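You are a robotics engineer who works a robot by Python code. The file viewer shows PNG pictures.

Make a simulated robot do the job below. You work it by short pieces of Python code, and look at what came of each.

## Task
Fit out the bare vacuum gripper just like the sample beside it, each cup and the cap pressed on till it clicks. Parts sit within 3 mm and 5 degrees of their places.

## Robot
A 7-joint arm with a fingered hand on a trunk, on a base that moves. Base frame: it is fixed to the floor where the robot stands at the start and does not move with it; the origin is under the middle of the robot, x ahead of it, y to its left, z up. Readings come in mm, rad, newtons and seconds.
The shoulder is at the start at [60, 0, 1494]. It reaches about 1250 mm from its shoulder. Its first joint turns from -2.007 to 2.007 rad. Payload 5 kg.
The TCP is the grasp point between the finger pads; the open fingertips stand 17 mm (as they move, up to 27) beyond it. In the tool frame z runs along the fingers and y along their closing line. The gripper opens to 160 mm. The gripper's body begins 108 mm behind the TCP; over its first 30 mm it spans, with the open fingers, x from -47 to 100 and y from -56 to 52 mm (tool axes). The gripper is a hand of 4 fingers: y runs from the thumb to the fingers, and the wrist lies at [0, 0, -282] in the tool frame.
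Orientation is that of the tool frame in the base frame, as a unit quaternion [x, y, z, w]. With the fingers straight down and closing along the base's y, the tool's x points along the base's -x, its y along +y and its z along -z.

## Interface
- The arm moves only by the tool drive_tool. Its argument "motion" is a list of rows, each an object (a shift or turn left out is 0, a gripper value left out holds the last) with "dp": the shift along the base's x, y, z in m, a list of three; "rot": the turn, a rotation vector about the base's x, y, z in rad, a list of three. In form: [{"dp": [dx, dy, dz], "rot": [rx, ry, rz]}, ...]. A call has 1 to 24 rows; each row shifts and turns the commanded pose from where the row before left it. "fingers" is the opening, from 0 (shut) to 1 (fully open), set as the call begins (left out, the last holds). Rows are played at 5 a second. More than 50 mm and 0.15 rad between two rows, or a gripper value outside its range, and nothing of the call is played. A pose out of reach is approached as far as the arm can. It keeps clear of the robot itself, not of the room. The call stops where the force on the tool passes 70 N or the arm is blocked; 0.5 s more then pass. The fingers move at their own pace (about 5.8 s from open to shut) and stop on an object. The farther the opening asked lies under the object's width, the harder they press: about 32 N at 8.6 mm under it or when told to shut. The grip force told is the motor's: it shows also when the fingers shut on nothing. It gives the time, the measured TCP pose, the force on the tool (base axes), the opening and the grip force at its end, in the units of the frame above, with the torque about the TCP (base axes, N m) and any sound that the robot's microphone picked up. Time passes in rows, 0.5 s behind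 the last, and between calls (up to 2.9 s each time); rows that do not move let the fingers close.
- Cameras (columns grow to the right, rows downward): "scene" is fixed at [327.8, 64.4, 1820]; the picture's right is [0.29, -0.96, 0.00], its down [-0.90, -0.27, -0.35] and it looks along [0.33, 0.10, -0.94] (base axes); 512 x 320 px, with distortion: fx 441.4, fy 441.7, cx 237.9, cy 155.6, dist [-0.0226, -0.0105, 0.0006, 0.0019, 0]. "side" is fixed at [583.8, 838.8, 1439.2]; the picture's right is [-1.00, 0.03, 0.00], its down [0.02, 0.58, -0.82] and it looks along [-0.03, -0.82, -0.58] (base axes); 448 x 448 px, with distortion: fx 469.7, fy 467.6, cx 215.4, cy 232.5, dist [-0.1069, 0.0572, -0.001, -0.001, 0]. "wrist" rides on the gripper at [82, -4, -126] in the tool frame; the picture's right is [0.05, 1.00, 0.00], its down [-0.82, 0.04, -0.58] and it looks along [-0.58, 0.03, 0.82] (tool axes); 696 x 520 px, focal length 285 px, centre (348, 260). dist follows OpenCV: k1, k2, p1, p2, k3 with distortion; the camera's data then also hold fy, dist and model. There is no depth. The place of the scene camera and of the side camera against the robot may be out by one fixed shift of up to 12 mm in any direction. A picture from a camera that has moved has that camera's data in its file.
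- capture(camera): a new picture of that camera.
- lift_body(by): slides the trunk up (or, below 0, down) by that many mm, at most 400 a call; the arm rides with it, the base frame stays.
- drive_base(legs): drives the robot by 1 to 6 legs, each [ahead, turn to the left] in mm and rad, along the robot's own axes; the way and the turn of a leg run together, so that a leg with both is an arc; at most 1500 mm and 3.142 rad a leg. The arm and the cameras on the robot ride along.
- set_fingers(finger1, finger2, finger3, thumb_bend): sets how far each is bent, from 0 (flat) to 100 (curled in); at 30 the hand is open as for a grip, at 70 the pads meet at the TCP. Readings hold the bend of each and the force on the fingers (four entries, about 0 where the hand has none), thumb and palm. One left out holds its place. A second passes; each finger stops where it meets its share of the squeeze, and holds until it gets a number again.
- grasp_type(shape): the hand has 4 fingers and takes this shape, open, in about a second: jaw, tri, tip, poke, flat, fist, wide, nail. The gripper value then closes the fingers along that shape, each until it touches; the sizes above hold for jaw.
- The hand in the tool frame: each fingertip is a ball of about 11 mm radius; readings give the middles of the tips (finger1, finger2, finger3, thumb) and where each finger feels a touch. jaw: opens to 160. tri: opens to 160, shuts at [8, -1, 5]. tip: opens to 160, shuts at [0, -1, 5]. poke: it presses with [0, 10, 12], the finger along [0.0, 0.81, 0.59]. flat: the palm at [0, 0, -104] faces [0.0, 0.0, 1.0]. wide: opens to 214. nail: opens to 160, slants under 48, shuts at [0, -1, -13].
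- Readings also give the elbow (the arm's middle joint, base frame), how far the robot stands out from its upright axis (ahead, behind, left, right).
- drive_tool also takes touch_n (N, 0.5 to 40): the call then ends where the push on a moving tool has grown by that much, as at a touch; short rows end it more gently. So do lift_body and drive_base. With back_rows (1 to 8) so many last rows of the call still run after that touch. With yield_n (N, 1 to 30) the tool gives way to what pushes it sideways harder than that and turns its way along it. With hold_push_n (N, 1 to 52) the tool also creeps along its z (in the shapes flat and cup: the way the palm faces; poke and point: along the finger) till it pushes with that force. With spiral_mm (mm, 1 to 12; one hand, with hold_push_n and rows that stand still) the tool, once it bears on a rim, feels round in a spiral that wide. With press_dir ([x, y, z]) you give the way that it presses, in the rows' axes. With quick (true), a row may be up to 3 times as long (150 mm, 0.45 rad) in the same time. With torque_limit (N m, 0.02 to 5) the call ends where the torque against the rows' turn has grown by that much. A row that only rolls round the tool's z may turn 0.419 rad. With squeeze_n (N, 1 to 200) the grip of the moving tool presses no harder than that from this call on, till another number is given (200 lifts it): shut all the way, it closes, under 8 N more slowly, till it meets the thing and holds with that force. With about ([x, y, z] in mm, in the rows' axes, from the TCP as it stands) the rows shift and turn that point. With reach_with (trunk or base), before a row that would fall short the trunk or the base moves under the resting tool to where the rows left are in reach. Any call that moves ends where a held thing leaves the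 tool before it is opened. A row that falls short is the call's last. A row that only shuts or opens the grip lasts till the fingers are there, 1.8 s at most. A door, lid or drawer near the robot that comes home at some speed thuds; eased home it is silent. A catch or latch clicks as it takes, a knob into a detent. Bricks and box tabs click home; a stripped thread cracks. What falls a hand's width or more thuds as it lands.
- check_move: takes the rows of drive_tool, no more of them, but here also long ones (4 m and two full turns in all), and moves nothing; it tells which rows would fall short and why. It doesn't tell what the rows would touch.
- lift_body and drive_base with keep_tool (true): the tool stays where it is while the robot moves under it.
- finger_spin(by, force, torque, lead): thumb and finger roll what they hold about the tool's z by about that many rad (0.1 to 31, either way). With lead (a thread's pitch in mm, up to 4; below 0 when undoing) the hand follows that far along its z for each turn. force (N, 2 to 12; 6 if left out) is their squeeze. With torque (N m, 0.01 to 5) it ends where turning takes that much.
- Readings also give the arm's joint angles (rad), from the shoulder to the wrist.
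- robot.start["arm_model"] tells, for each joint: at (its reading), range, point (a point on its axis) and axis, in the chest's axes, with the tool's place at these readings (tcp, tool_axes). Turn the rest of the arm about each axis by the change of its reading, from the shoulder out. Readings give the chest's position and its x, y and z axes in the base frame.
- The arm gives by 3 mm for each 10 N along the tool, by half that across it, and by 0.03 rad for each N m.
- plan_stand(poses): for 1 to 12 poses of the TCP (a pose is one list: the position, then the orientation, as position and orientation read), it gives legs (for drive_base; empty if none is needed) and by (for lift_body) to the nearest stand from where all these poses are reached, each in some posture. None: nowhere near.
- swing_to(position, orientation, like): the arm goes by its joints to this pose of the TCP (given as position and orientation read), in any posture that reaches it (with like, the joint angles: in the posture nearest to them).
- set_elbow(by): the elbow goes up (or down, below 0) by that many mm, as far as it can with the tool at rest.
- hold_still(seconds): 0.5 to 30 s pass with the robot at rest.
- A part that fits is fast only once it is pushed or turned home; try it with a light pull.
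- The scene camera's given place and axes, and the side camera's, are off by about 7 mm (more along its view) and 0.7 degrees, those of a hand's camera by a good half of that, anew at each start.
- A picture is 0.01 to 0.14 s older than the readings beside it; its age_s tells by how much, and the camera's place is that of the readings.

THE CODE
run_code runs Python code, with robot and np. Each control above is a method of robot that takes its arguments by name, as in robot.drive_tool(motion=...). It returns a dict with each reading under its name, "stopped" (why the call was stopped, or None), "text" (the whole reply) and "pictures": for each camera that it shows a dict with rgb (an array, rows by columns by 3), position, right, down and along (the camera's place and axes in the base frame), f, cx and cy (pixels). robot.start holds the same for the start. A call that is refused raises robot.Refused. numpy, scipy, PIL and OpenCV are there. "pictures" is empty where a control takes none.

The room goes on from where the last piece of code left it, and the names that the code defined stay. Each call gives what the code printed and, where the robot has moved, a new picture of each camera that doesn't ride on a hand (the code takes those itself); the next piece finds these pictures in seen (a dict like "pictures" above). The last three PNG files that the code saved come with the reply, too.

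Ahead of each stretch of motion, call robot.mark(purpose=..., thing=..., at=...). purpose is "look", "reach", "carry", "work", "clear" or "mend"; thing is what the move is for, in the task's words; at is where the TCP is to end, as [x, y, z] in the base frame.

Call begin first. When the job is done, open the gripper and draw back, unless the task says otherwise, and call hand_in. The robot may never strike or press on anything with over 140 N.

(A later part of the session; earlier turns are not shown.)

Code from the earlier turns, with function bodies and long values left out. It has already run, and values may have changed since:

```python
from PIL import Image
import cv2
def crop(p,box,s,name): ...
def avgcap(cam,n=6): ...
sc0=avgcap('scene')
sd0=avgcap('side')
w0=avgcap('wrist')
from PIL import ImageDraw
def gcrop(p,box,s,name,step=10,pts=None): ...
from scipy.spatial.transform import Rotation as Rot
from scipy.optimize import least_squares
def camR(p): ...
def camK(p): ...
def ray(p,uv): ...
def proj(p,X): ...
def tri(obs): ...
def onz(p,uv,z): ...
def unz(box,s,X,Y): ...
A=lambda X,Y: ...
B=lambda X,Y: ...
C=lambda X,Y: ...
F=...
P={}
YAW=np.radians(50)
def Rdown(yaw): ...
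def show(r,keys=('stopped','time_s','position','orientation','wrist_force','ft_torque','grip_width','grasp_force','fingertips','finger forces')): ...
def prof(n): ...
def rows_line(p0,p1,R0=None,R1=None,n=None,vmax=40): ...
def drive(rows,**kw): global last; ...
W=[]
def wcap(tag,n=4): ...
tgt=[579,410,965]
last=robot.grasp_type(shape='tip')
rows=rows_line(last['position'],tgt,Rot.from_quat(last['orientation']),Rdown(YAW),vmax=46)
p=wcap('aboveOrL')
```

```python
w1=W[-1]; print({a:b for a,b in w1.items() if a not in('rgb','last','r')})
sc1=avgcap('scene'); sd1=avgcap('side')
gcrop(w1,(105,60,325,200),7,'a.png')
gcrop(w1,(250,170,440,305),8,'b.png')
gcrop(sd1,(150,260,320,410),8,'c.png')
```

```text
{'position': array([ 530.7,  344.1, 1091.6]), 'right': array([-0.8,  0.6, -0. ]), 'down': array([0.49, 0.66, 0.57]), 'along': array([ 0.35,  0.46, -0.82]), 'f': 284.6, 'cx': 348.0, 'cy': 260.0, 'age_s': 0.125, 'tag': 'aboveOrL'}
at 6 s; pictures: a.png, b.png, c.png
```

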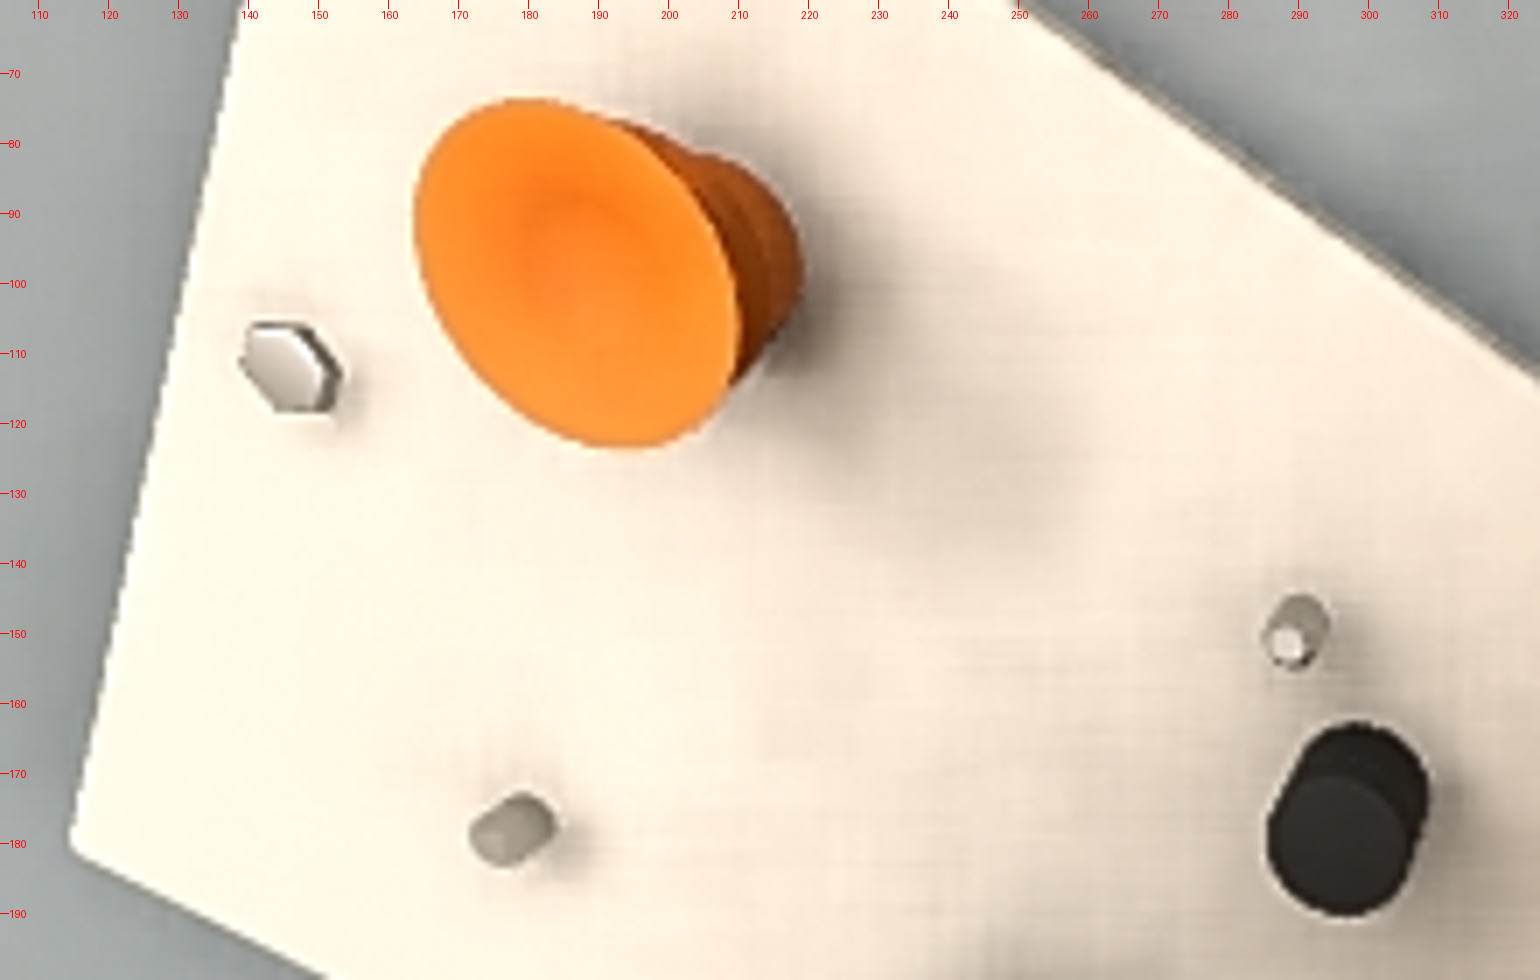

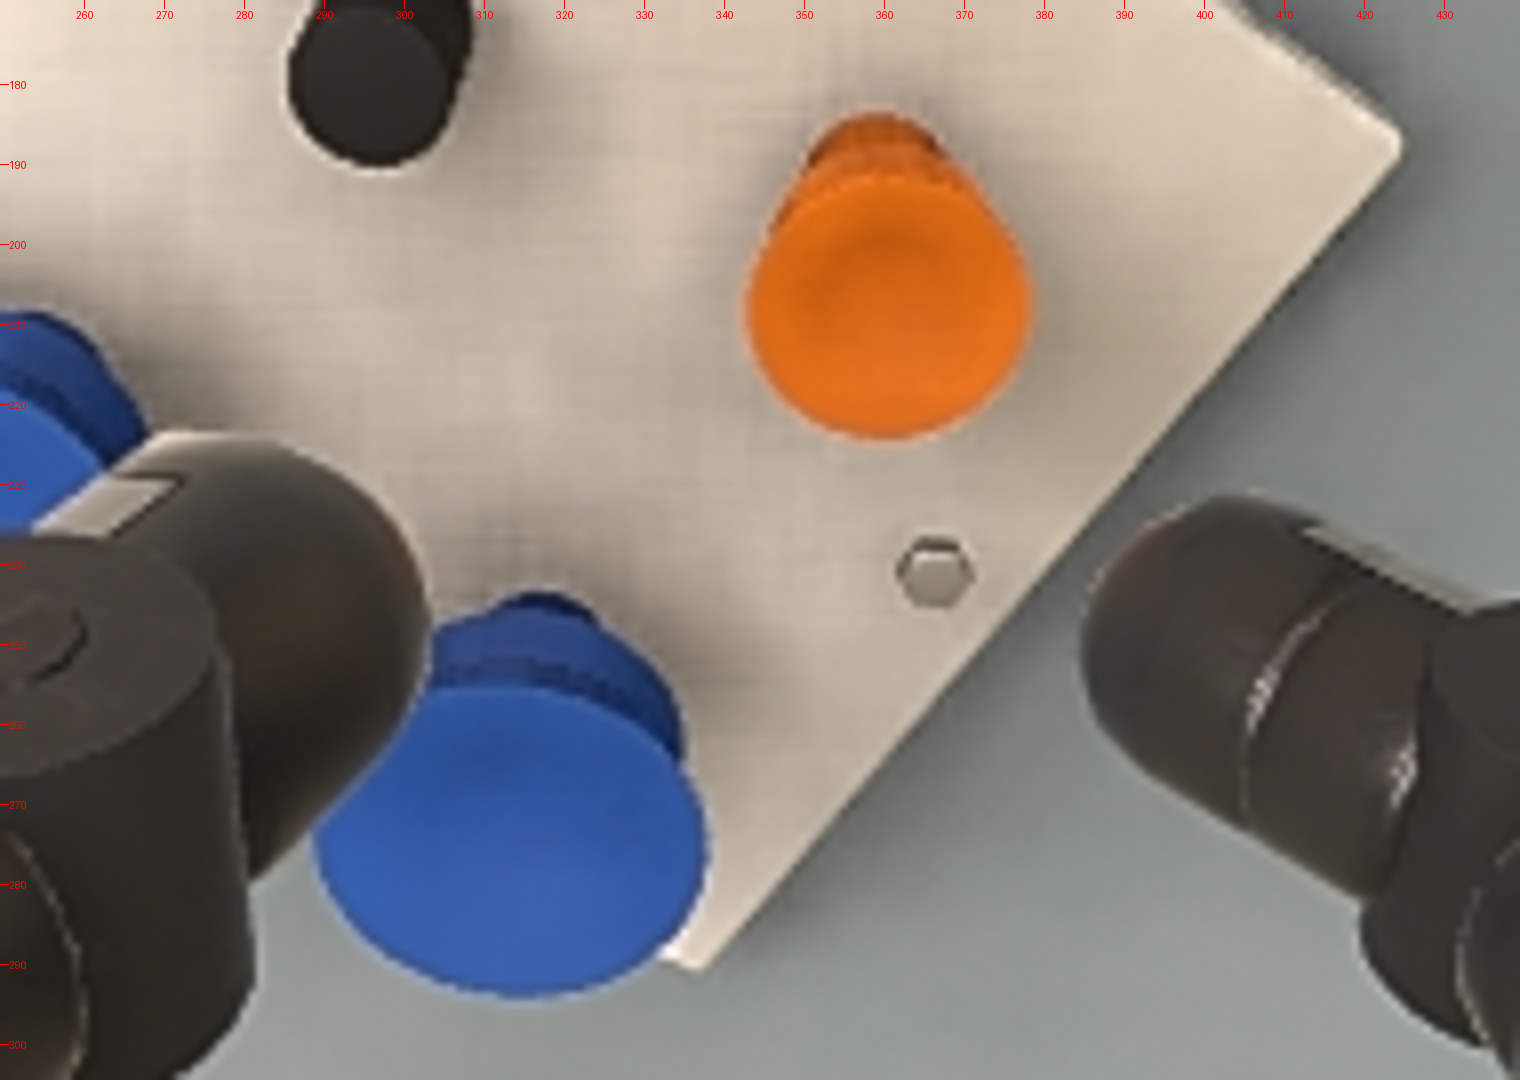

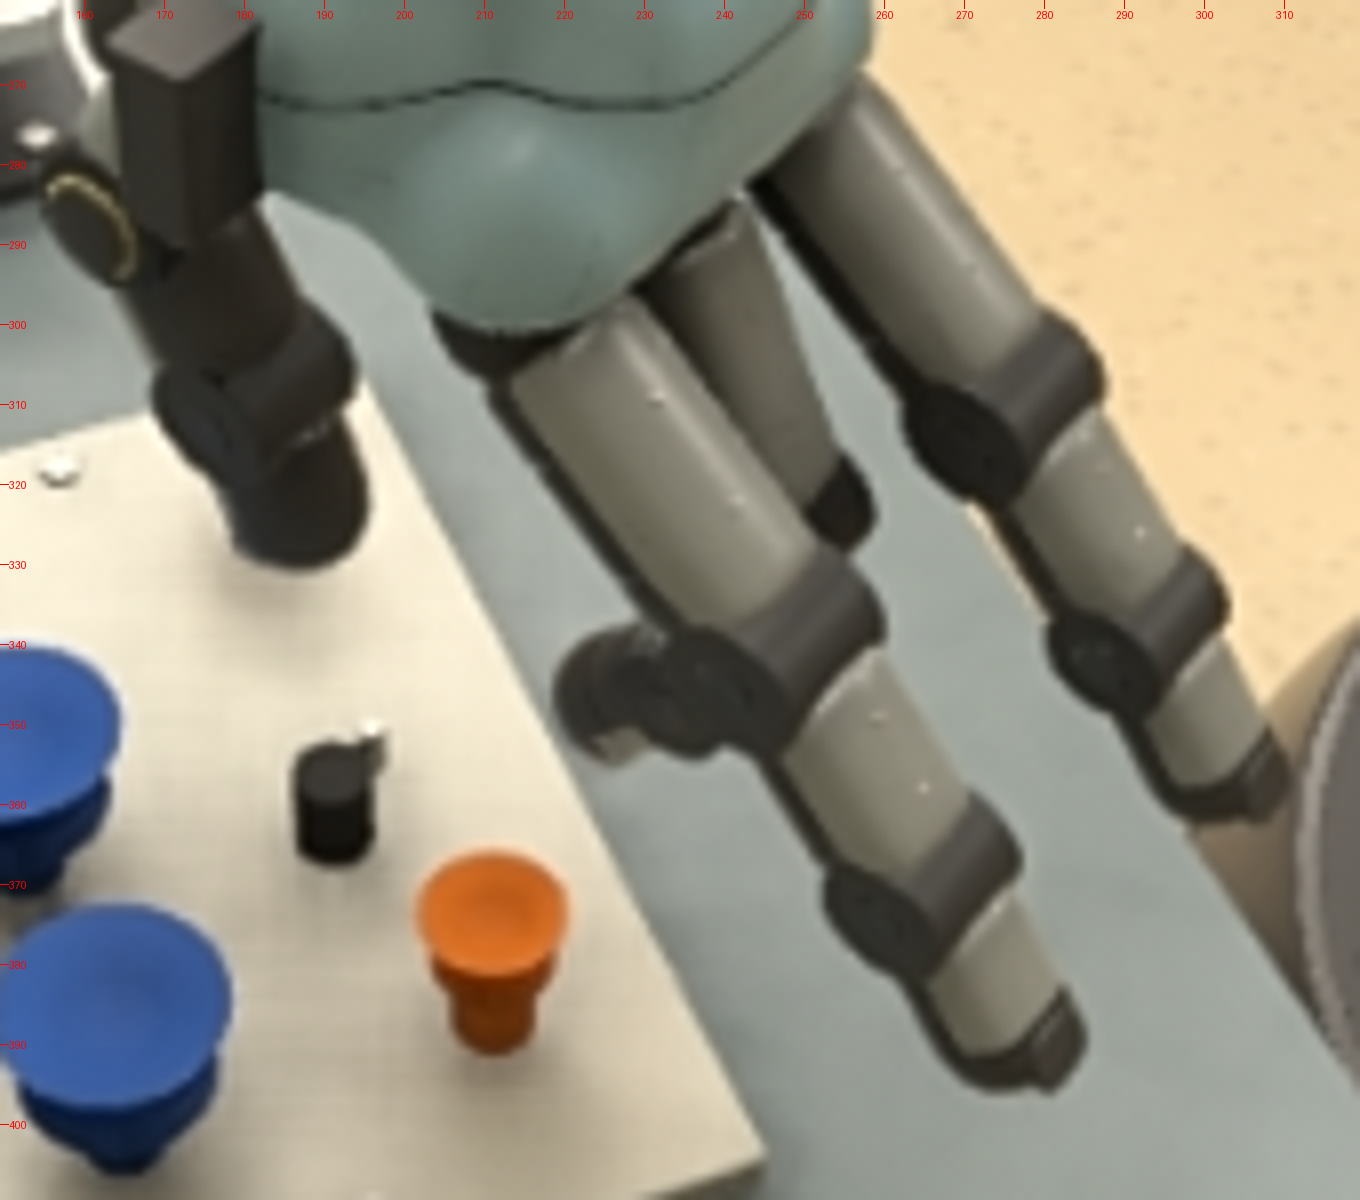

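```python
from scipy.ndimage import map_coordinates, gaussian_filter
def edge_along(p,pts,nrm,rng=2.5,thr=8):
    img=p['rgb'].astype(float); ts=np.arange(-rng,rng+.01,.1); out=[];st=[]
    for q,n in zip(pts,nrm):
        xs=q[0]+ts*n[0]; ys=q[1]+ts*n[1]
        tt=np.array([-n[1],n[0]])
        v=np.mean([np.stack([map_coordinates(img[...,c],[ys+o*tt[1],xs+o*tt[0]],order=1,mode='nearest') for c in range(3)],1) for o in(-.5,0,.5)],0)
        g=np.linalg.norm(gaussian_filter(v,(5,0),order=(1,0),mode='nearest'),axis=1)*10
        i=g.argmax(); out.append(q+ts[i]*n); st.append(g[i] if 1<i<len(ts)-2 else 0)
    return np.array(out),np.array(st)
def circ(c,r,ang): return np.array(c)+r*np.stack([np.cos(ang),np.sin(ang),0*ang],1)
def fit_circle(p,uv,z,r,arc=None,rng=3,ret=False):
    # horizontal circle at height z; arc: ranges of picture angle in deg (0 right, 90 down)
    c=onz(p,uv,z); ang=np.linspace(0,2*np.pi,90,endpoint=False)
    for it in range(4):
        pts=proj(p,circ(c,r,ang)); t=proj(p,circ(c,r,ang+.01))-pts; n=np.stack([t[:,1],-t[:,0]],1); n/=np.linalg.norm(n,axis=1)[:,None]
        d=pts-proj(p,c)[0]; a=np.degrees(np.arctan2(d[:,1],d[:,0]))
        m=np.ones(len(ang),bool) if arc is None else np.any([((a-a0)%360)<=(a1-a0) for a0,a1 in arc],0)
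        e,s=edge_along(p,pts[m],n[m],rng if it<2 else 1.8); e=e[s>6]
        X=np.array([onz(p,q,z) for q in e])
        f=least_squares(lambda x:np.linalg.norm(X[:,:2]-x[:2],axis=1)-x[2],[c[0],c[1],r],loss='cauchy',f_scale=.2)
        c=np.array([f.x[0],f.x[1],z]); r=f.x[2]
    if ret: return c,r,e
    return c,r,proj(p,c)[0],float(np.median(abs(f.fun)))
def fit_sphere(p,uv,rpx,arc):
    o,d=ray(p,uv); al=np.arctan(rpx/p['f'])
    for it in range(4):
        e1=np.cross(camR(p)[1],d);e1/=np.linalg.norm(e1);e2=np.cross(d,e1)
        ang=np.radians(np.linspace(arc[0],arc[1],40))
        g=lambda a,al:proj(p,o+100*(d*np.cos(al)+np.sin(al)*(np.outer(np.cos(a),e1)+np.outer(np.sin(a),e2))))
        pts=g(ang,al); n=g(ang,al*1.01)-pts; n/=np.linalg.norm(n,axis=1)[:,None]
        e,s=edge_along(p,pts,n,3 if it<2 else 2); e=e[s>6]
        D=np.array([ray(p,q)[1] for q in e]); x=np.linalg.lstsq(D,np.ones(len(D)),rcond=None)[0]
        d=x/np.linalg.norm(x); al=np.arccos(1/np.linalg.norm(x))
    return proj(p,o+100*d)[0],al
def tipsW(l): return np.array(l['position'])+Rot.from_quat(l['orientation']).apply(np.array(l['fingertips']))
T=tipsW(last)
A1=lambda X,Y:unz((105,60),7,X,Y); B1=lambda X,Y:unz((250,170),8,X,Y); C1=lambda X,Y:unz((150,260),8,X,Y)
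f2,al=fit_sphere(w1,B1(1230,643),18,(130,270)); print(f2,proj(w1,T[1]),np.sin(al)*np.linalg.norm(T[1]-w1['position']))
th,al=fit_sphere(w1,B1(240,620),23,(-85,40)); print(th,proj(w1,T[3]),np.sin(al)*np.linalg.norm(T[3]-w1['position']))
ths,al=fit_sphere(sd1,C1(298,500),9,(-10,160)); print(ths,proj(sd1,T[3]),np.sin(al)*np.linalg.norm(T[3]-sd1['position']))
f2s,al=fit_sphere(sd1,C1(622,695),8,(135,270)); print(f2s,proj(sd1,T[1]),np.sin(al)*np.linalg.norm(T[1]-sd1['position']))
cs={}
cs['orL']=fit_circle(w1,B1(888,305),889,12.5);cs['orR']=fit_circle(w1,A1(578,275),889,12.5)
cs['cap']=fit_circle(w1,A1(1340,846),876,7,arc=[(10,200)]);cs['blueL']=fit_circle(w1,B1(512,835),897,20,arc=[(-110,170)])
for k in cs: print(k,cs[k],P[k])
for k,z,r in[('orL',889,12.5),('orR',889,12.5),('blueL',897,20),('blueM',897,20)]:
    print(k,fit_circle(sd0,F[k][1],z,r,rng=2),fit_circle(sc0,F[k][0],z,r,arc=[(140,340)],rng=2))
```

```text
[403.94 251.18] [[407.59 245.78]] 10.403729309243595
[280.3 247.8] [[283.45 242.58]] 12.007067357756275
[186.53 321.79] [[188.49 326.62]] 12.76538854447909
[228.79 348.59] [[227.58 351.48]] 14.231913678664903
orL (array([579.19, 424.16, 889.  ]), np.float64(13.667294749641245), array([360.53, 208.41]), 0.11887408433354896) [579.31 410.63 888.77]
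orR (array([623.14, 299.49, 889.  ]), np.float64(13.788134831002022), array([187.12,  99.86]), 0.06840785497272073) [623.44 287.23 889.79]
cap (array([608.81, 380.19, 876.  ]), np.float64(7.985251615066116), array([295.76, 180.52]), 0.06877104133032308) [608.58 366.28 875.9 ]
blueL (array([646.56, 447.8 , 897.  ]), np.float64(21.44531289103549), array([313.41, 275.48]), 0.10519183092806372) [645.77 434.75 896.86]
orL (array([576.32, 412.03, 889.  ]), np.float64(13.614835162719274), array([211.1 , 373.68]), 0.14482220175388605) (array([582.54, 410.16, 889.  ]), np.float64(13.20430429127096), array([124.5 , 155.93]), 0.004406044332109005)
orR (array([620.87, 288.2 , 889.  ]), np.float64(13.454735831545282), array([182.05, 313.12]), 0.20754234267389915) (array([626.47, 286.96, 889.  ]), np.float64(13.3586506794894), array([182.42, 153.48]), 0.0262867459418068)
blueL (array([642.98, 435.63, 897.  ]), np.float64(21.22078682117869), array([163.22, 384.92]), 0.16502244962199164) (array([649.39, 434.02, 897.  ]), np.float64(20.537004421959523), array([125.05, 125.72]), 0.24996125742755027)
blueM (array([665.15, 373.97, 897.  ]), np.float64(21.07862186494459), array([150.54, 350.88]), 0.16854553999691468) (array([671.15, 372.31, 897.  ]), np.float64(20.910451339094777), array([153.52, 124.61]), 0.22374245560241235)
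at 6 s; pictures: none, as the robot has not moved
```

```python
# nominal wrist camera in the tool frame
Rt0=Rot.from_quat(robot.start['orientation']).as_matrix()
Rc_tool=camR(w0)@Rt0; pc_tool=Rt0.T@(w0['position']-np.array(robot.start['position']))
print(pc_tool, Rot.from_quat(last['orientation']).inv().apply(w1['position']-np.array(last['position'])))
def toolpose(p):
    R=camR(p).T@Rc_tool; return p['position']-R@pc_tool,R
def corr(p,x):
    q=dict(p); R=camR(p); q['position']=p['position']+R.T@x[:3]
    R2=Rot.from_rotvec(x[3:6]/1000).as_matrix()@R; q['right'],q['down'],q['along']=R2
    q['f']=p['f']*(1+x[6]/1000); q['fy']=p.get('fy',p['f'])*(1+x[6]/1000)
    return q
A0=lambda X,Y:unz((310,240),8,X,Y); B0=lambda X,Y:unz((330,60),10,X,Y); C0=lambda X,Y:unz((450,140),6,X,Y)
OBS=[]  # name, kind, picture, uv, sigma
for k,(a,b) in F.items():
    s=0.3 if k[0]!='s' or k[:3]=='scr' else 0.6
    OBS+=[(k,0,sc0,a,s),(k,1,sd0,b,0.3)]
for k,uv in {'trFR':C0(1157,163),'trBR':C0(1012,650),'scrR':C0(1143,418),'pinBR':C0(1264,515),'wbFL':C0(753,244),'wbFR':C0(110,408)}.items(): OBS.append((k,2,w0,uv,.4))
for k,(a,b,c) in {'Sb1':(B0(317,415),B(386,246),A0(853,659)),'Sb2':(B0(695,174),B(143,135),A0(457,917)),'So1':(B0(396,202),B(171,260),A0(749,832)),'So2':(B0(854,404),B(328,85),A0(255,749)),
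  'SscrFL':(B0(208,632),B(472,527),A0(779,315)),'SbFL':(B0(185,838),B(655,526),A0(787,116)),'SbFR':(B0(828,806),B(553,283),A0(120,276))}.items():
    OBS+=[(k,0,sc0,a,.3),(k,1,sd0,b,.3),(k,2,w0,c,.4)]
for k,uv in {'trBR':A1(68,848),'trFL':B1(1408,143),'trBL':B1(702,972),'scrL':B1(935,577),'scrR':A1(283,368),'pinBR':A1(499,837),**{k:v[2] for k,v in cs.items()}}.items(): OBS.append((k,2,w1,uv,.3))
FIX=[(T[1],2,w1,f2,1.),(T[3],2,w1,th,1.),(T[3],1,sd1,ths,.7)]
LEVEL=[['trBL','trBR','trFR','trFL'],['scrL','scrR'],['orL','orR'],['blueL','blueM'],['wbFL','wbFR','wbBL','SbFL','SbFR'],['wscrFL','SscrFL'],['Sb1','Sb2'],['So1','So2'],['sFL','sFM','sFR','sBL','sBR']]
def fproj(p,X):
    Xc=(np.atleast_2d(X)-p['position'])@np.array([p['right'],p['down'],p['along']]).T
    x=Xc[:,0]/Xc[:,2];y=Xc[:,1]/Xc[:,2]
    if 'dist' in p:
        k1,k2,p1,p2,k3=p['dist'];r2=x*x+y*y;g=1+k1*r2+k2*r2*r2
        x,y=x*g+2*p1*x*y+p2*(r2+2*x*x),y*g+p1*(r2+2*y*y)+2*p2*x*y
    return np.stack([p['f']*x+p['cx'],p.get('fy',p['f'])*y+p['cy']],1)
def BA(verbose=True):
    global CX,Q,PX
    names=sorted({o[0] for o in OBS}); ix={n:i for i,n in enumerate(names)}
    X0=np.array([tri([(o[2],o[3]) for o in OBS if o[0]==n])[0] for n in names])
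    pics={id(o[2]):(o[1],o[2]) for o in OBS+FIX}; wid=[i for i,(k,p) in pics.items() if k==2]; nw=len(wid)
    grp={i:[o for o in OBS if id(o[2])==i] for i in pics}
    def res(x):
        c=x[:21].reshape(3,7); px=x[21:21+6*nw].reshape(nw,6); X=x[21+6*nw:].reshape(-1,3); r=[]
        for i,(k,p) in pics.items():
            if not grp[i]: continue
            q=corr(p,c[k]+(np.r_[px[wid.index(i)],0] if k==2 else 0)); g=grp[i]
            r.append(((fproj(q,X[[ix[o[0]] for o in g]])-np.array([o[3] for o in g]))/np.array([o[4] for o in g])[:,None]).ravel())
        for Xf,k,p,uv,s in FIX: r.append((fproj(corr(p,c[k]),Xf)[0]-uv)/s)
        r+= [c[0]/[8,8,9,9,9,9,3],c[1]/[8,8,9,9,9,9,3],c[2]/[2.5,2.5,3.5,5,5,5,3],(px/[.2,.2,.2,.7,.7,.7]).ravel()]
        for L in LEVEL:
            z=X[[ix[n] for n in L if n in ix],2]; r.append((z-z.mean())/.1)
        return np.concatenate(r)
    f=least_squares(res,np.r_[np.zeros(21+6*nw),X0.ravel()],loss='soft_l1',x_scale='jac')
    CX=f.x[:21].reshape(3,7); PX=dict(zip(wid,f.x[21:21+6*nw].reshape(nw,6))); Q=dict(zip(names,f.x[21+6*nw:].reshape(-1,3)))
    sd=np.sqrt(np.diag(np.linalg.inv(f.jac.T@f.jac)))
    print('rms',np.sqrt(np.mean(f.fun**2)),'max',abs(f.fun).max()); print(CX); print('sd wrist',sd[14:21])
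    if verbose:
        for n in names: print(n,Q[n],sd[21+6*nw:].reshape(-1,3)[ix[n]])
    for Xf,k,p,uv,s in FIX: print('fix',fproj(corr(p,CX[k]),Xf)[0]-uv)
BA()
```

```text
[  81.89   -3.96 -126.2 ] [  82.33   -5.12 -126.58]
rms 0.516752380048893 max 2.0130813033915533
[[ 2.18 -3.14  8.42  6.93 18.12 -5.78  0.56]
 [ 0.12  4.98 -2.75  1.69 -3.84 -3.63 -0.28]
 [ 0.76 -3.17 -0.96  1.94 -7.37  0.38 -1.07]]
sd wrist [0.5  0.6  1.14 2.85 2.14 1.54 2.92]
Sb1 [825.26 -46.09 951.17] [1.3  1.03 1.24]
Sb2 [ 907.71 -114.59  951.17] [1.55 1.09 1.24]
SbFL [764.1  -51.96 855.85] [1.29 0.95 1.19]
SbFR [ 814.29 -192.65  855.87] [1.56 1.1  1.19]
So1 [886.73 -54.13 943.64] [1.43 1.07 1.27]
So2 [ 865.38 -159.24  943.65] [1.59 1.04 1.27]
SscrFL [814.6  -45.75 859.99] [1.37 0.99 1.28]
blueL [640.99 445.62 899.17] [0.73 0.72 1.02]
blueM [662.61 384.34 899.16] [0.83 0.82 1.02]
cap [603.8  378.72 879.01] [0.65 0.6  1.14]
orL [574.84 422.11 891.28] [0.6  0.63 1.06]
orR [618.31 299.57 891.3 ] [0.66 0.62 1.06]
pinBR [683.73 322.69 867.6 ] [0.87 0.72 1.19]
sBL [745.99 161.31 922.55] [1.13 1.26 1.2 ]
sBR [767.29 100.6  922.55] [1.23 1.44 1.2 ]
sFL [684.87 169.23 922.54] [1.02 1.2  1.2 ]
sFM [704.75 112.69 922.55] [1.11 1.28 1.2 ]
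sFR [725.05  55.47 922.55] [1.23 1.6  1.2 ]
scrL [596.78 464.69 862.27] [0.67 0.74 1.08]
scrR [662.15 280.07 862.28] [0.77 0.73 1.08]
trBL [658.12 498.73 858.99] [0.81 0.87 1.07]
trBR [731.49 292.36 858.99] [0.94 0.83 1.07]
trFL [527.3  452.09 858.99] [0.58 0.67 1.07]
trFR [600.74 245.66 858.97] [0.84 0.78 1.07]
wbBL [750.23 207.45 855.87] [1.19 0.93 1.19]
wbFL [624.76 163.91 855.87] [0.88 0.78 1.18]
wbFR [674.46  23.5  855.87] [1.07 0.81 1.19]
wscrFL [674.73 170.1  859.99] [0.96 0.89 1.28]
fix [-0.31 -0.11]
fix [0.01 0.18]
fix [0.53 0.17]
at 6 s; pictures: none, as the robot has not moved
```

```python
def overlay(p,box,s,circles,pts=()):
    im=Image.fromarray(p['rgb']).crop(box); im=im.resize((im.width*s,im.height*s),Image.BICUBIC)
    im=Image.fromarray((255*(np.array(im)/255.)**.7).astype(np.uint8)); d=ImageDraw.Draw(im)
    for c,r,col in circles:
        q=(proj(p,circ(c,r,np.linspace(0,2*np.pi,50)))-box[:2]+.5)*s
        for x,y in q: d.ellipse([x-1,y-1,x+1,y+1],fill=col)
    for X in pts:
        x,y=(proj(p,X)[0]-box[:2]+.5)*s; d.line([(x-5,y),(x+5,y)],fill='red');d.line([(x,y-5),(x,y+5)],fill='red')
    return im
def hcat(ims,name):
    o=Image.new('RGB',(sum(i.width for i in ims),max(i.height for i in ims))); x=0
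    for i in ims: o.paste(i,(x,0)); x+=i.width
    o.save(name)
Z=np.array([0,0,1.])
po=lambda c:[(c,13,'lime'),(c-11*Z,11,'cyan'),(c-32*Z,7.5,'red')]
pb=lambda c:[(c,20.5,'lime'),(c-16*Z,17.5,'cyan'),(c-40*Z,7.5,'red')]
sdc=corr(sd0,CX[1]); w0c=corr(w0,CX[2])
cc=po(Q['So1'])+po(Q['So2'])+pb(Q['Sb1'])+pb(Q['Sb2'])
overlay(w0c,(325,290,435,370),13,cc).save('a.png')
hcat([overlay(sdc,(45,152,102,206),13,cc),overlay(sdc,(45,152,102,206),13,[])],'b.png')
overlay(sdc,(130,300,230,412),10,po(Q['orL'])+po(Q['orR'])+pb(Q['blueL'])+pb(Q['blueM'])).save('c.png')
```

```text
at 6 s; pictures: a.png, b.png, c.png
```

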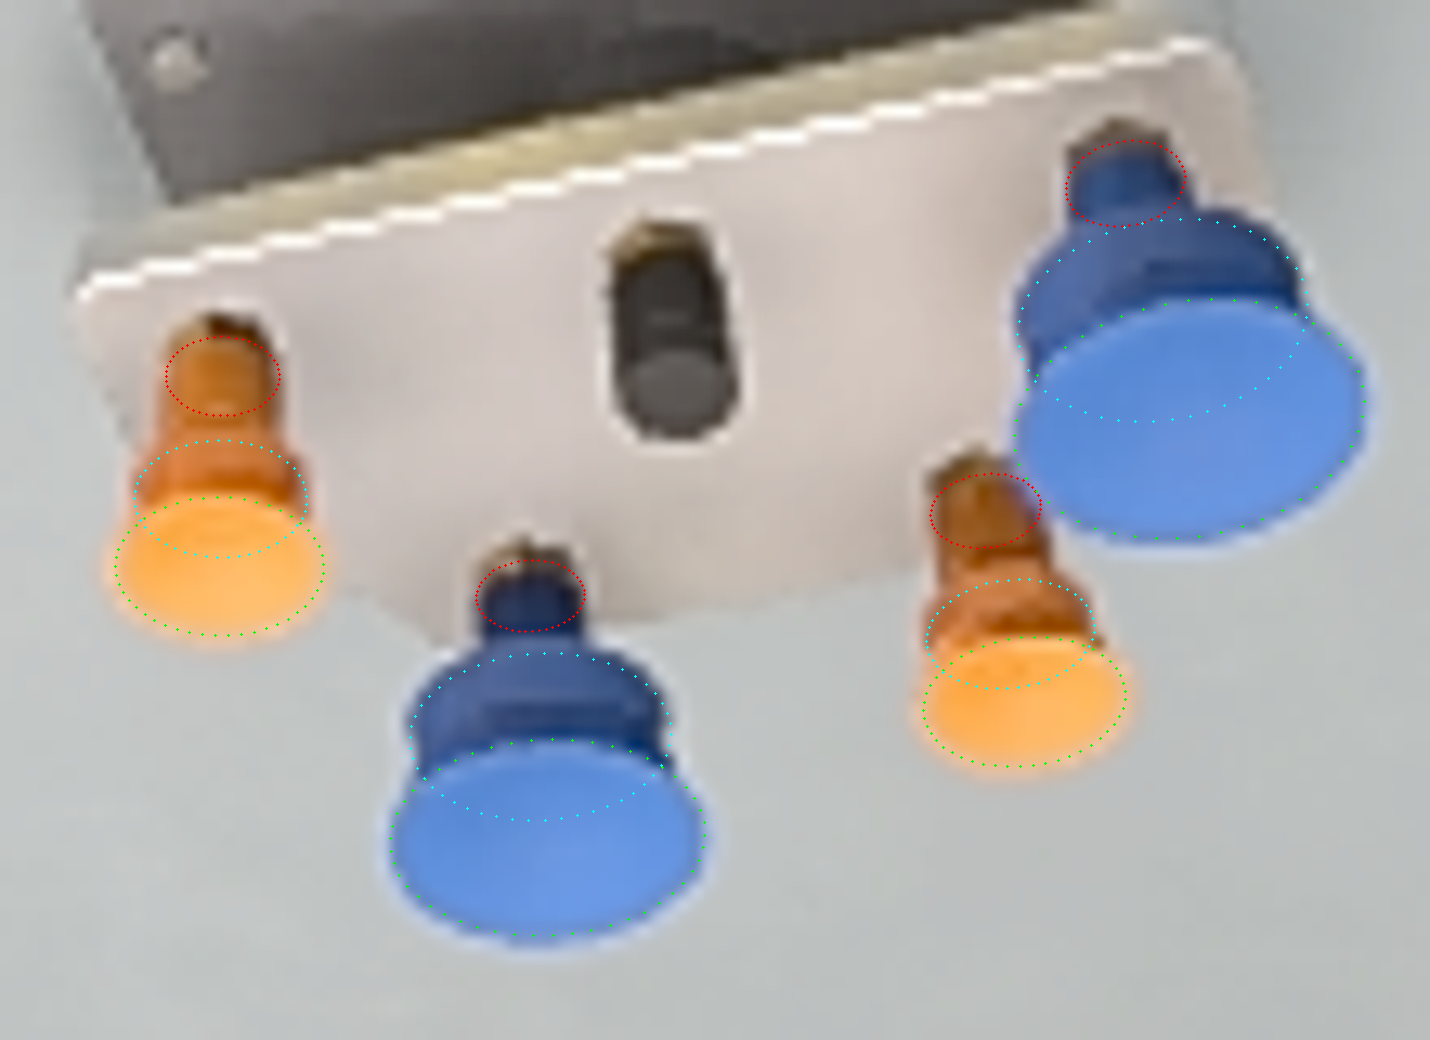

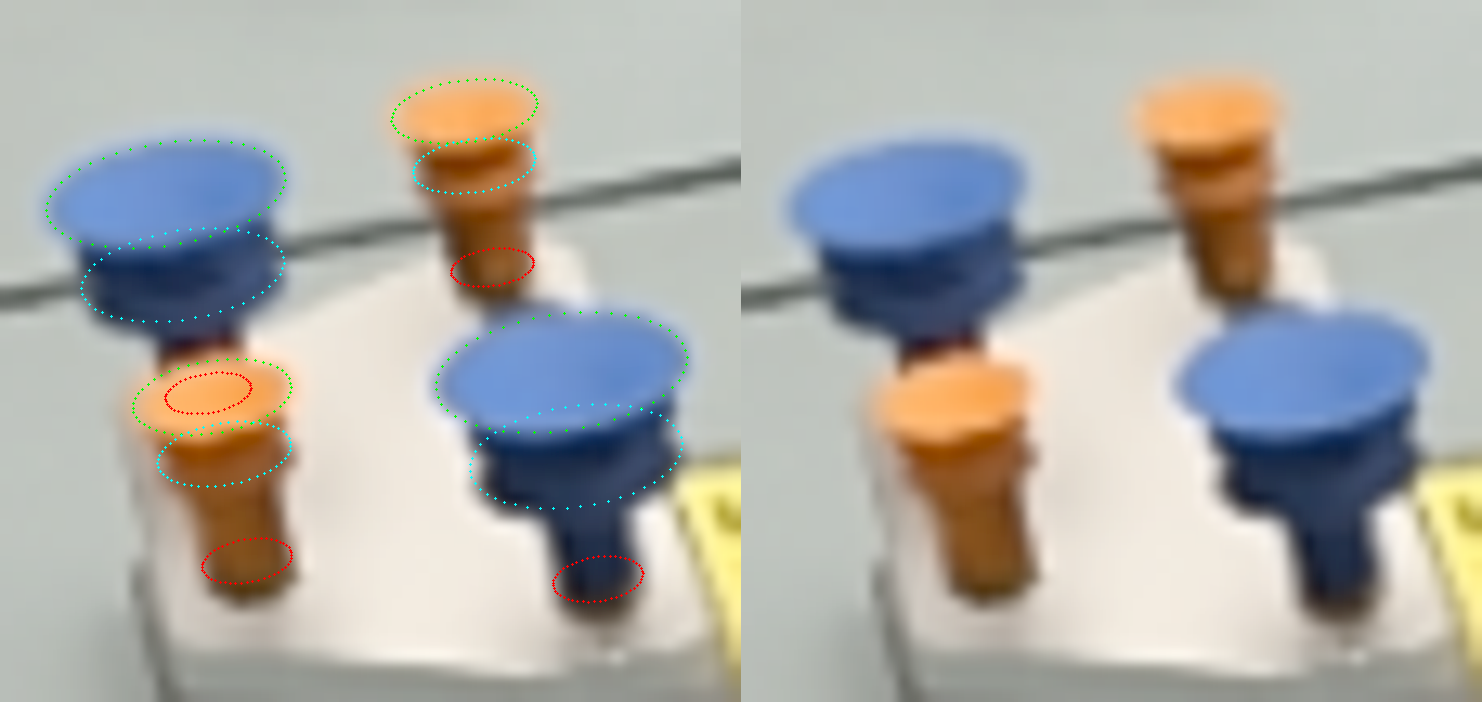

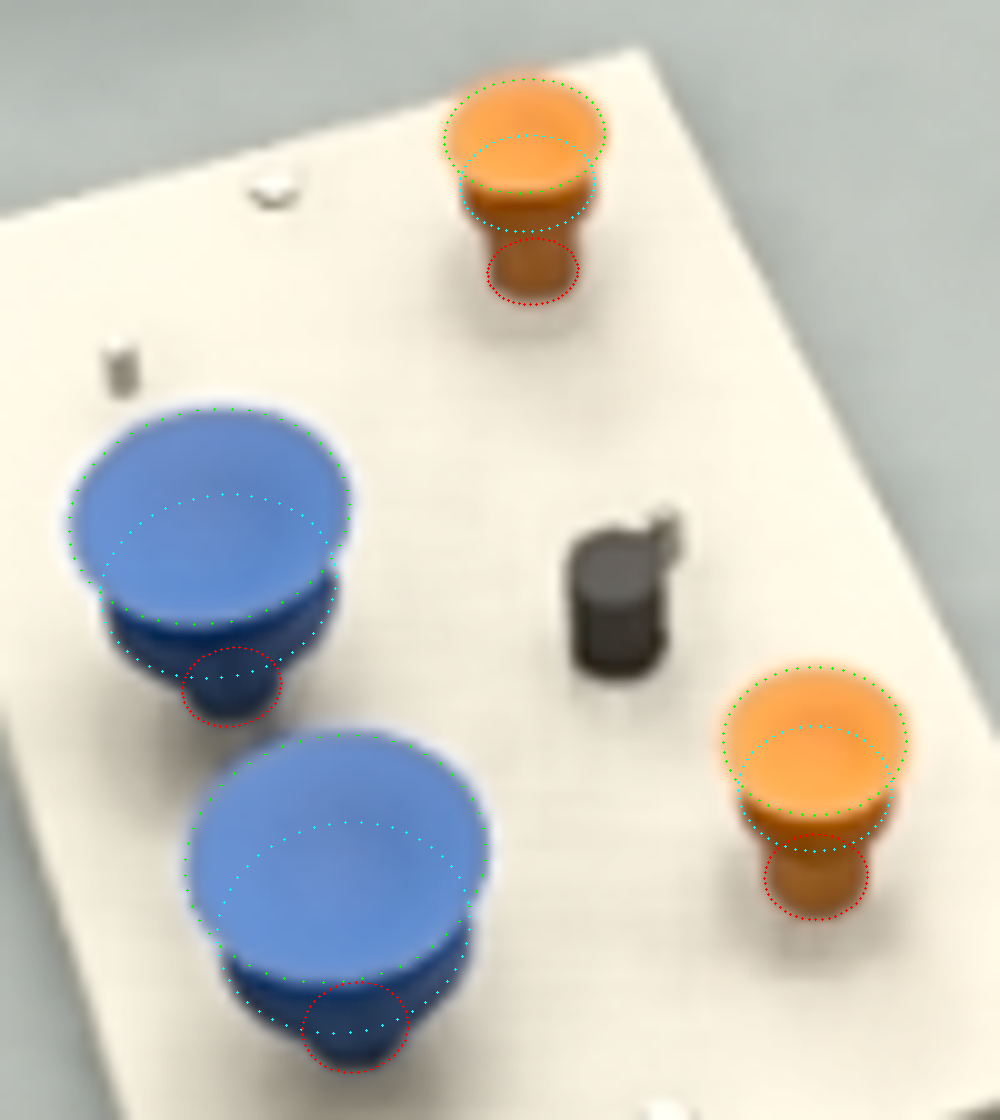

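```python
def intool(p,uv,x):
    t,R=toolpose(p); o,d=ray(corr(p,CX[2]),uv); o=R.T@(o-t); d=R.T@d; return o+d*(x-o[0])/d[0]
print('thumb dip',intool(w1,(248,250),15),'pip',intool(w1,(155,302),18),'f2 dip',intool(w1,(450,256),13),'pip',intool(w1,(514,316),14))
RD=Rdown(YAW); TX,TY,TZ=RD.as_matrix().T
def cur(): return np.array(last['position']),Rot.from_quat(last['orientation'])
def brief(r=None):
    r=r or last
    skip=('shape','bend','joint angles','elbow','joints allow','trunk travel','robot x','stands out','chest axes')
    print('; '.join(l for l in r['text'].split('\n') if not l.startswith(skip)))
g=Q['orL']+0.6*TY; g[2]=914
drive(rows_line(cur()[0],g,cur()[1],RD,n=5),fingers=36/160); brief()
w2=wcap('nearOrL'); 
overlay(corr(w2,CX[2]),(40,60,480,360),3,po(Q['orL'])+po(Q['orR'])+pb(Q['blueL'])+pb(Q['blueM']),[Q[k] for k in('cap','scrL','scrR','trFL','trBL','trBR','pinBR')]+list(tipsW(last))).save('a.png')
```

```text
thumb dip [ 15.   -42.22 -21.91] pip [ 18.   -61.16 -58.27] f2 dip [ 13.    48.77 -16.7 ] pip [ 14.    59.99 -54.8 ]
time_s: 7.0; position: [575.4, 422.6, 914.9]; orientation: [-0.422, 0.906, 0.001, 0.002]; wrist_force: [0.1, 0.5, 0.5]; ft_torque: [0.02, -0.02, 0.01]; grip_width: 36.5; grasp_force: 0.1; finger forces: [0.0, 0.1, 0.0, 0.2, 0.0, 0.1]; fingertips: [[29.7, 125.1, -14.8], [0.1, 27.8, 6.0], [-29.7, 125.3, -15.1], [0.4, -30.9, 4.9]]; chest position: [0.6, 1.1, 1494.3]
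at 7 s; pictures: scene, side, a.png
```

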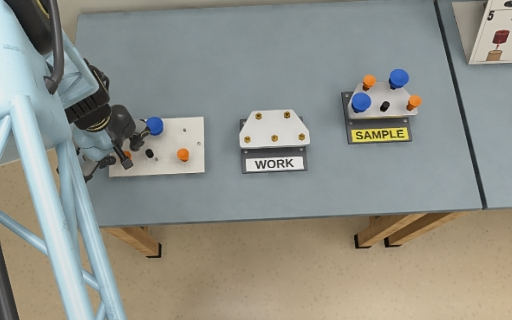

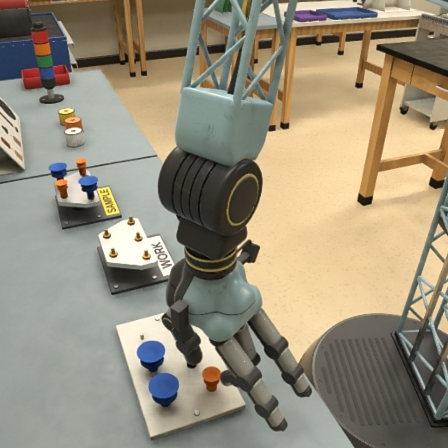

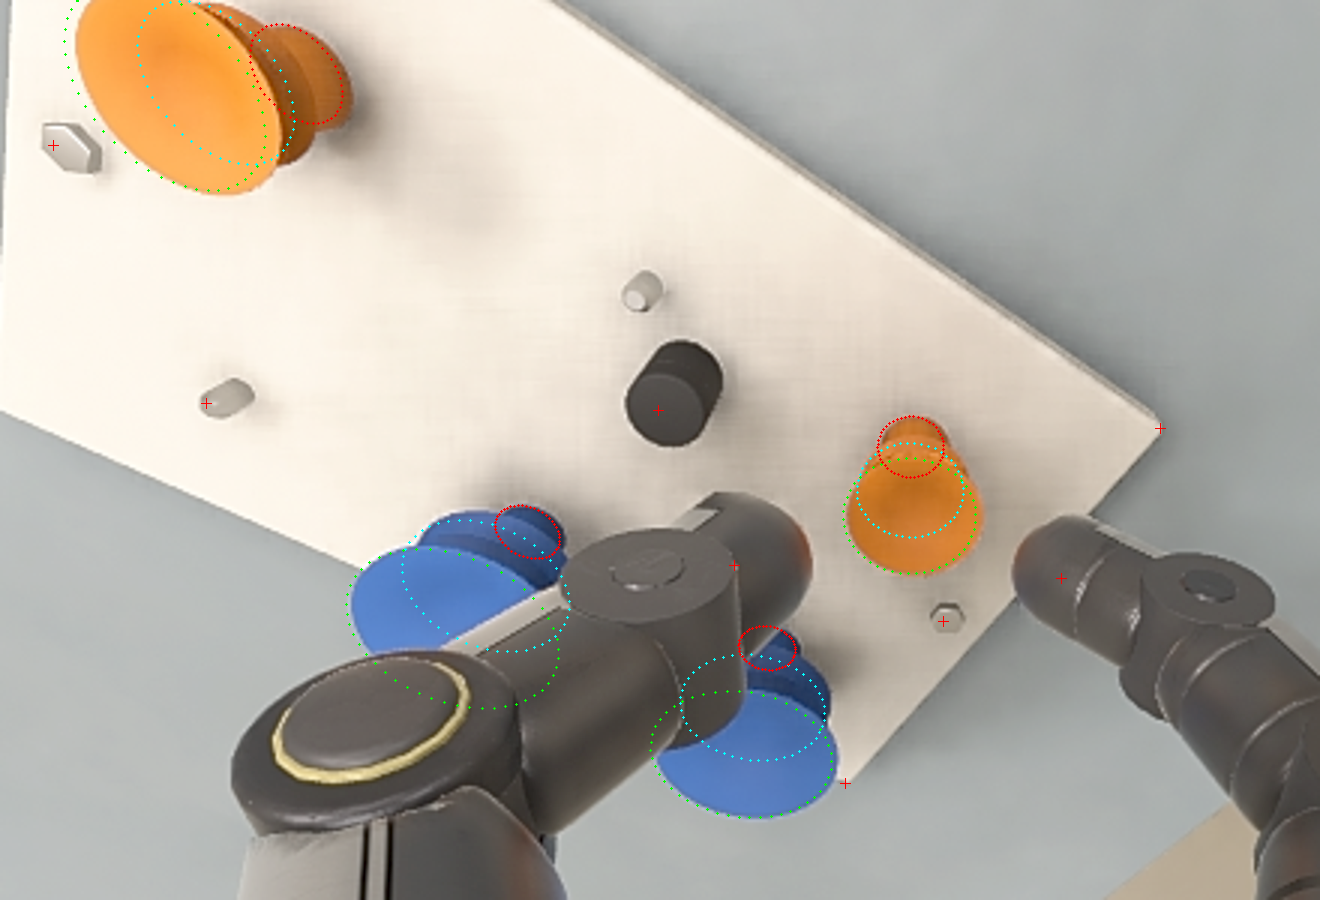

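```python
w2b=wcap('nearOrL2'); print(w2['position'],w2b['position'],abs(w2b['rgb'].astype(int)-w2['rgb']).mean(), toolpose(w2b), toolpose(w1)[0])
w2=w2b
def refit(p,k,r,arc=None,rng=4):
    pc=corr(p,CX[2]); c,rr,uv,e=fit_circle(pc,proj(pc,Q[k])[0],Q[k][2],r,arc,rng); print(k,c,rr,uv,e); return uv
for k,r,arc in[('orL',13.3,[(-45,225)]),('cap',7.7,[(20,200)]),('blueL',21,[(-80,150)])]:
    OBS.append((k,2,w2,refit(w2,k,r,arc),.25))
pc=corr(w2,CX[2]); c,rr,uv,e=fit_circle(pc,proj(pc,Q['orR'])[0]+[4.5,0],Q['orR'][2],13.3,[(40,260)],3); print(c,rr,uv,e); OBS.append(('orR',2,w2,uv,.3))
gcrop(w2,(20,80,140,210),8,'a.png'); gcrop(w2,(230,140,440,335),6,'b.png')
```

```text
[ 525.   357.6 1038.2] [ 525.   357.6 1038.2] 2.011029140878279 (array([574.89, 423.51, 912.44]), array([[-0.64, -0.77,  0.  ],
       [-0.77,  0.64,  0.  ],
       [-0.01,  0.  , -1.  ]])) [579.96 408.84 964.99]
orL [574.   422.61 891.28] 13.40177274369111 [344.42 232.28] 0.06901898365253523
cap [602.66 379.53 879.01] 7.875373653134031 [261.5  196.37] 0.049620681645260234
blueL [639.78 445.86 899.17] 21.05188257072451 [288.4  311.73] 0.08532739200818895
[617.19 300.97 891.3 ] 13.379301658558244 [99.84 91.88] 0.05215839873804562
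at 7 s; pictures: a.png, b.png
```

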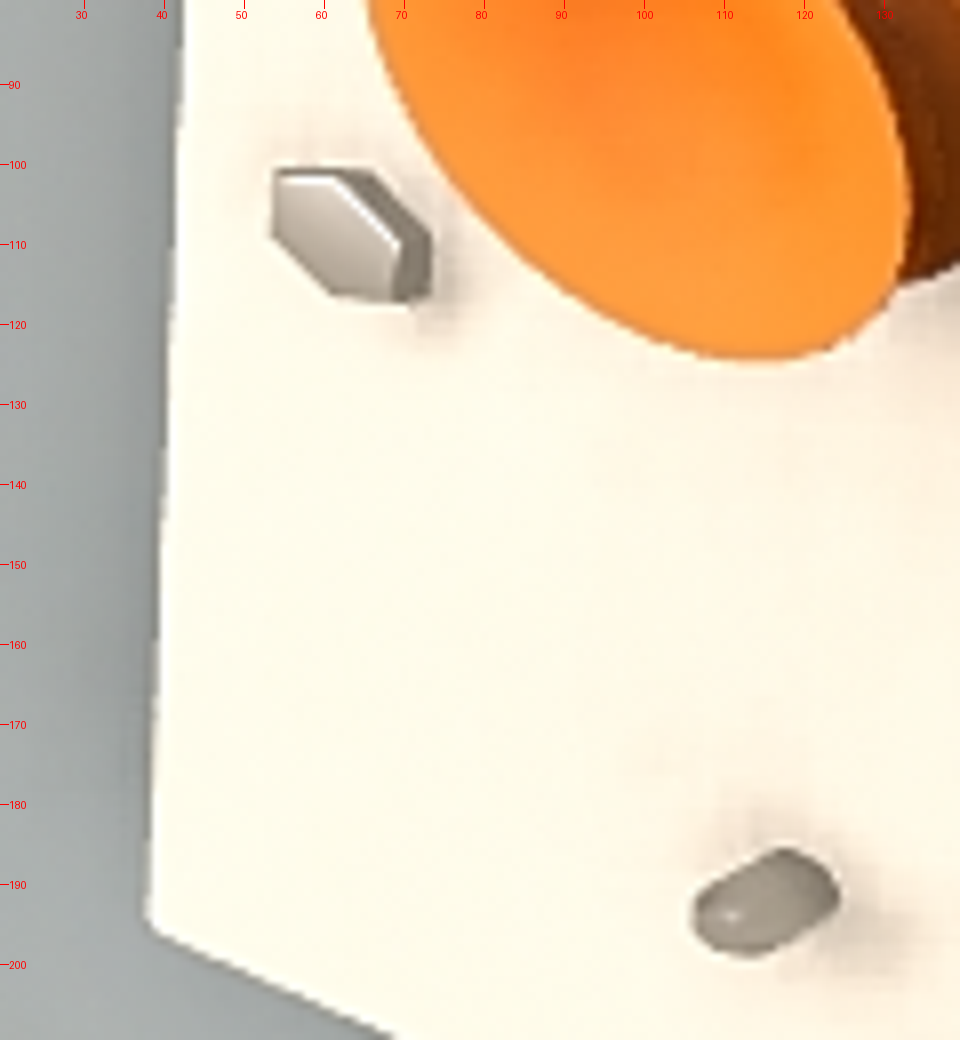

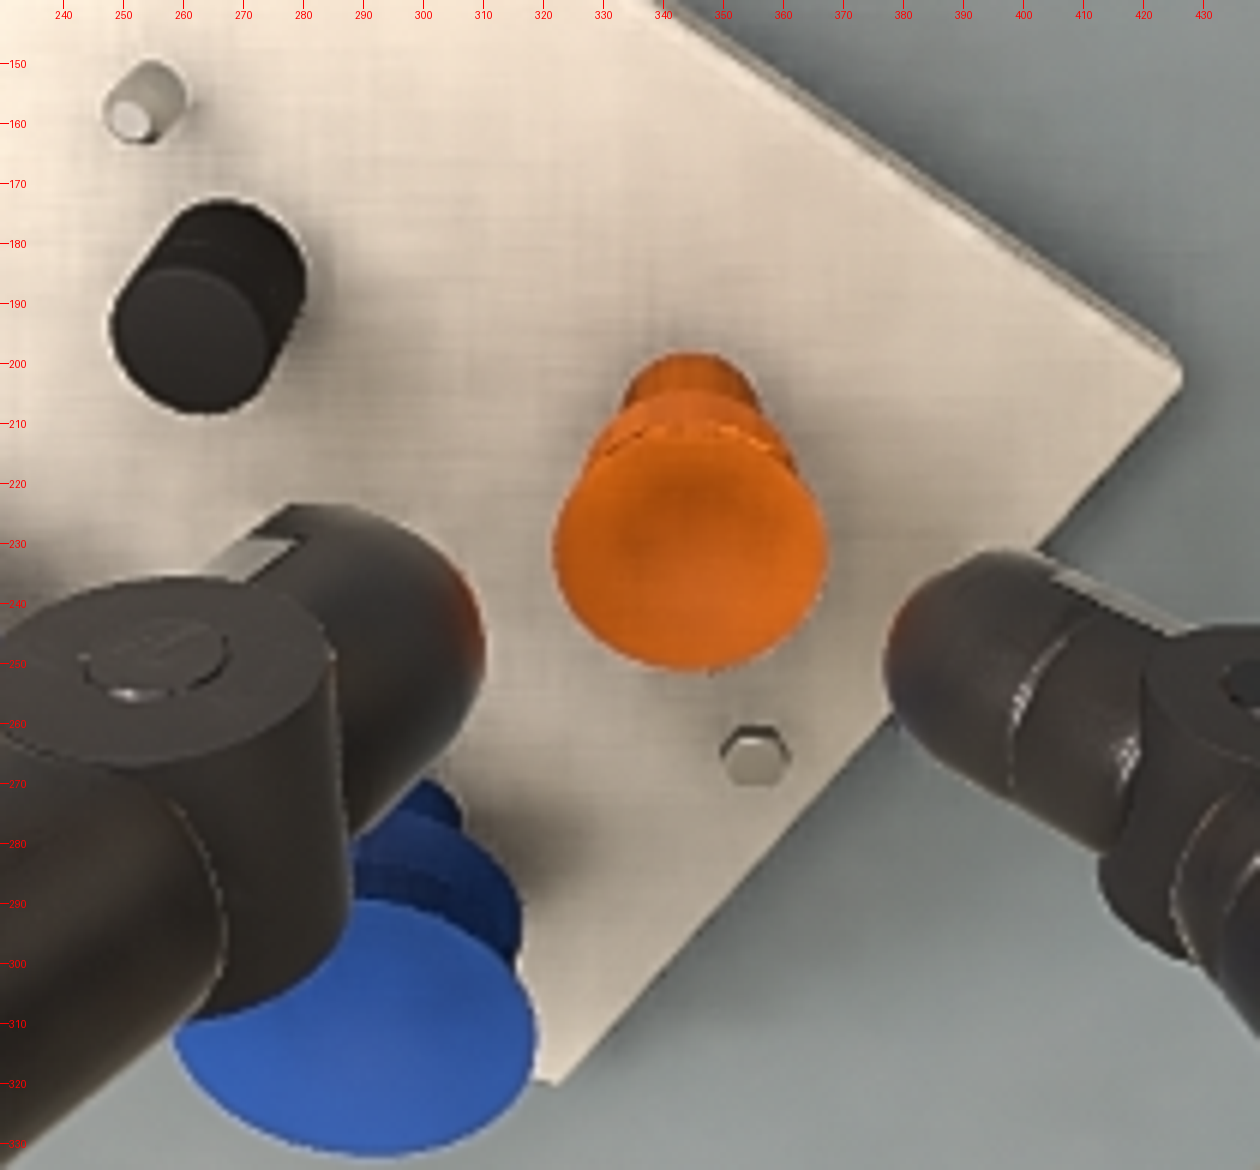

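```python
last=robot.hold_still(seconds=0.5); print(last['text'])
w2c=wcap('x'); print(toolpose(w2c)[0],Rot.from_matrix(toolpose(w2c)[1]).as_quat().round(4).tolist(), last['orientation'],last['position'],abs(w2c['rgb'].astype(int)-w2['rgb']).mean())
refit(w2c,'orL',13.3,[(-45,225)])
A2=lambda X,Y:unz((20,80),8,X,Y); B2=lambda X,Y:unz((230,140),6,X,Y)
for k,uv in {'trBR':A2(143,926),'trFL':B2(1189,372),'trBL':B2(556,1088),'scrL':B2(755,762),'scrR':A2(336,237),'pinBR':A2(738,917),'pinFM':B2(131,119)}.items(): OBS.append((k,2,w2,uv,.3))
OBS.append(('pinFM',2,w1,A1(1288,646),.3)); LEVEL.append(['pinFM','pinBR'])
```

```text
time_s: 7.5
position: [575.0, 423.3, 913.2]
orientation: [-0.422, 0.906, 0.001, 0.002]
wrist_force: [-0.3, 0.3, -0.7]
mean force: [-0.09, -0.1, -0.13]
ft_torque: [0.0, 0.06, -0.03]
grip_width: 36.5
grasp_force: 0.0
shape: tip
bend: [2.0, 61.0, 2.0, 61.0]
finger forces: [0.0, 0.1, 0.1, 0.0, 0.0, 0.1]
fingertips: [[29.7, 125.1, -14.8], [0.1, 27.8, 6.0], [-29.7, 125.3, -15.1], [0.4, -30.9, 4.9]]
joint angles: [-0.63, 1.229, 0.075, 1.609, -0.229, 0.307, -1.571]
elbow: [450.2, 289.6, 1622.7]
trunk travel left (down, up): [-849.0, 141.0]
robot x, y, heading: [-3.7, 0.7, -0.001]
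stands out: [648.0, 310.0, 544.0, 350.0]
chest position: [0.7, 1.0, 1494.3]
chest axes: [[1.0, 0.0, -0.0001], [0.0, 1.0, -0.0003], [0.0001, 0.0003, 1.0]]
[573.61 423.54 912.45] [-0.4233, 0.906, 0.0009, 0.0026] [-0.422, 0.906, 0.001, 0.002] [575.0, 423.3, 913.2] 5.124410551134689
orL [573.76 422.85 891.28] 13.429223690936979 [343.27 233.42] 0.06900683072901792
at 7 s; pictures: scene, side
```

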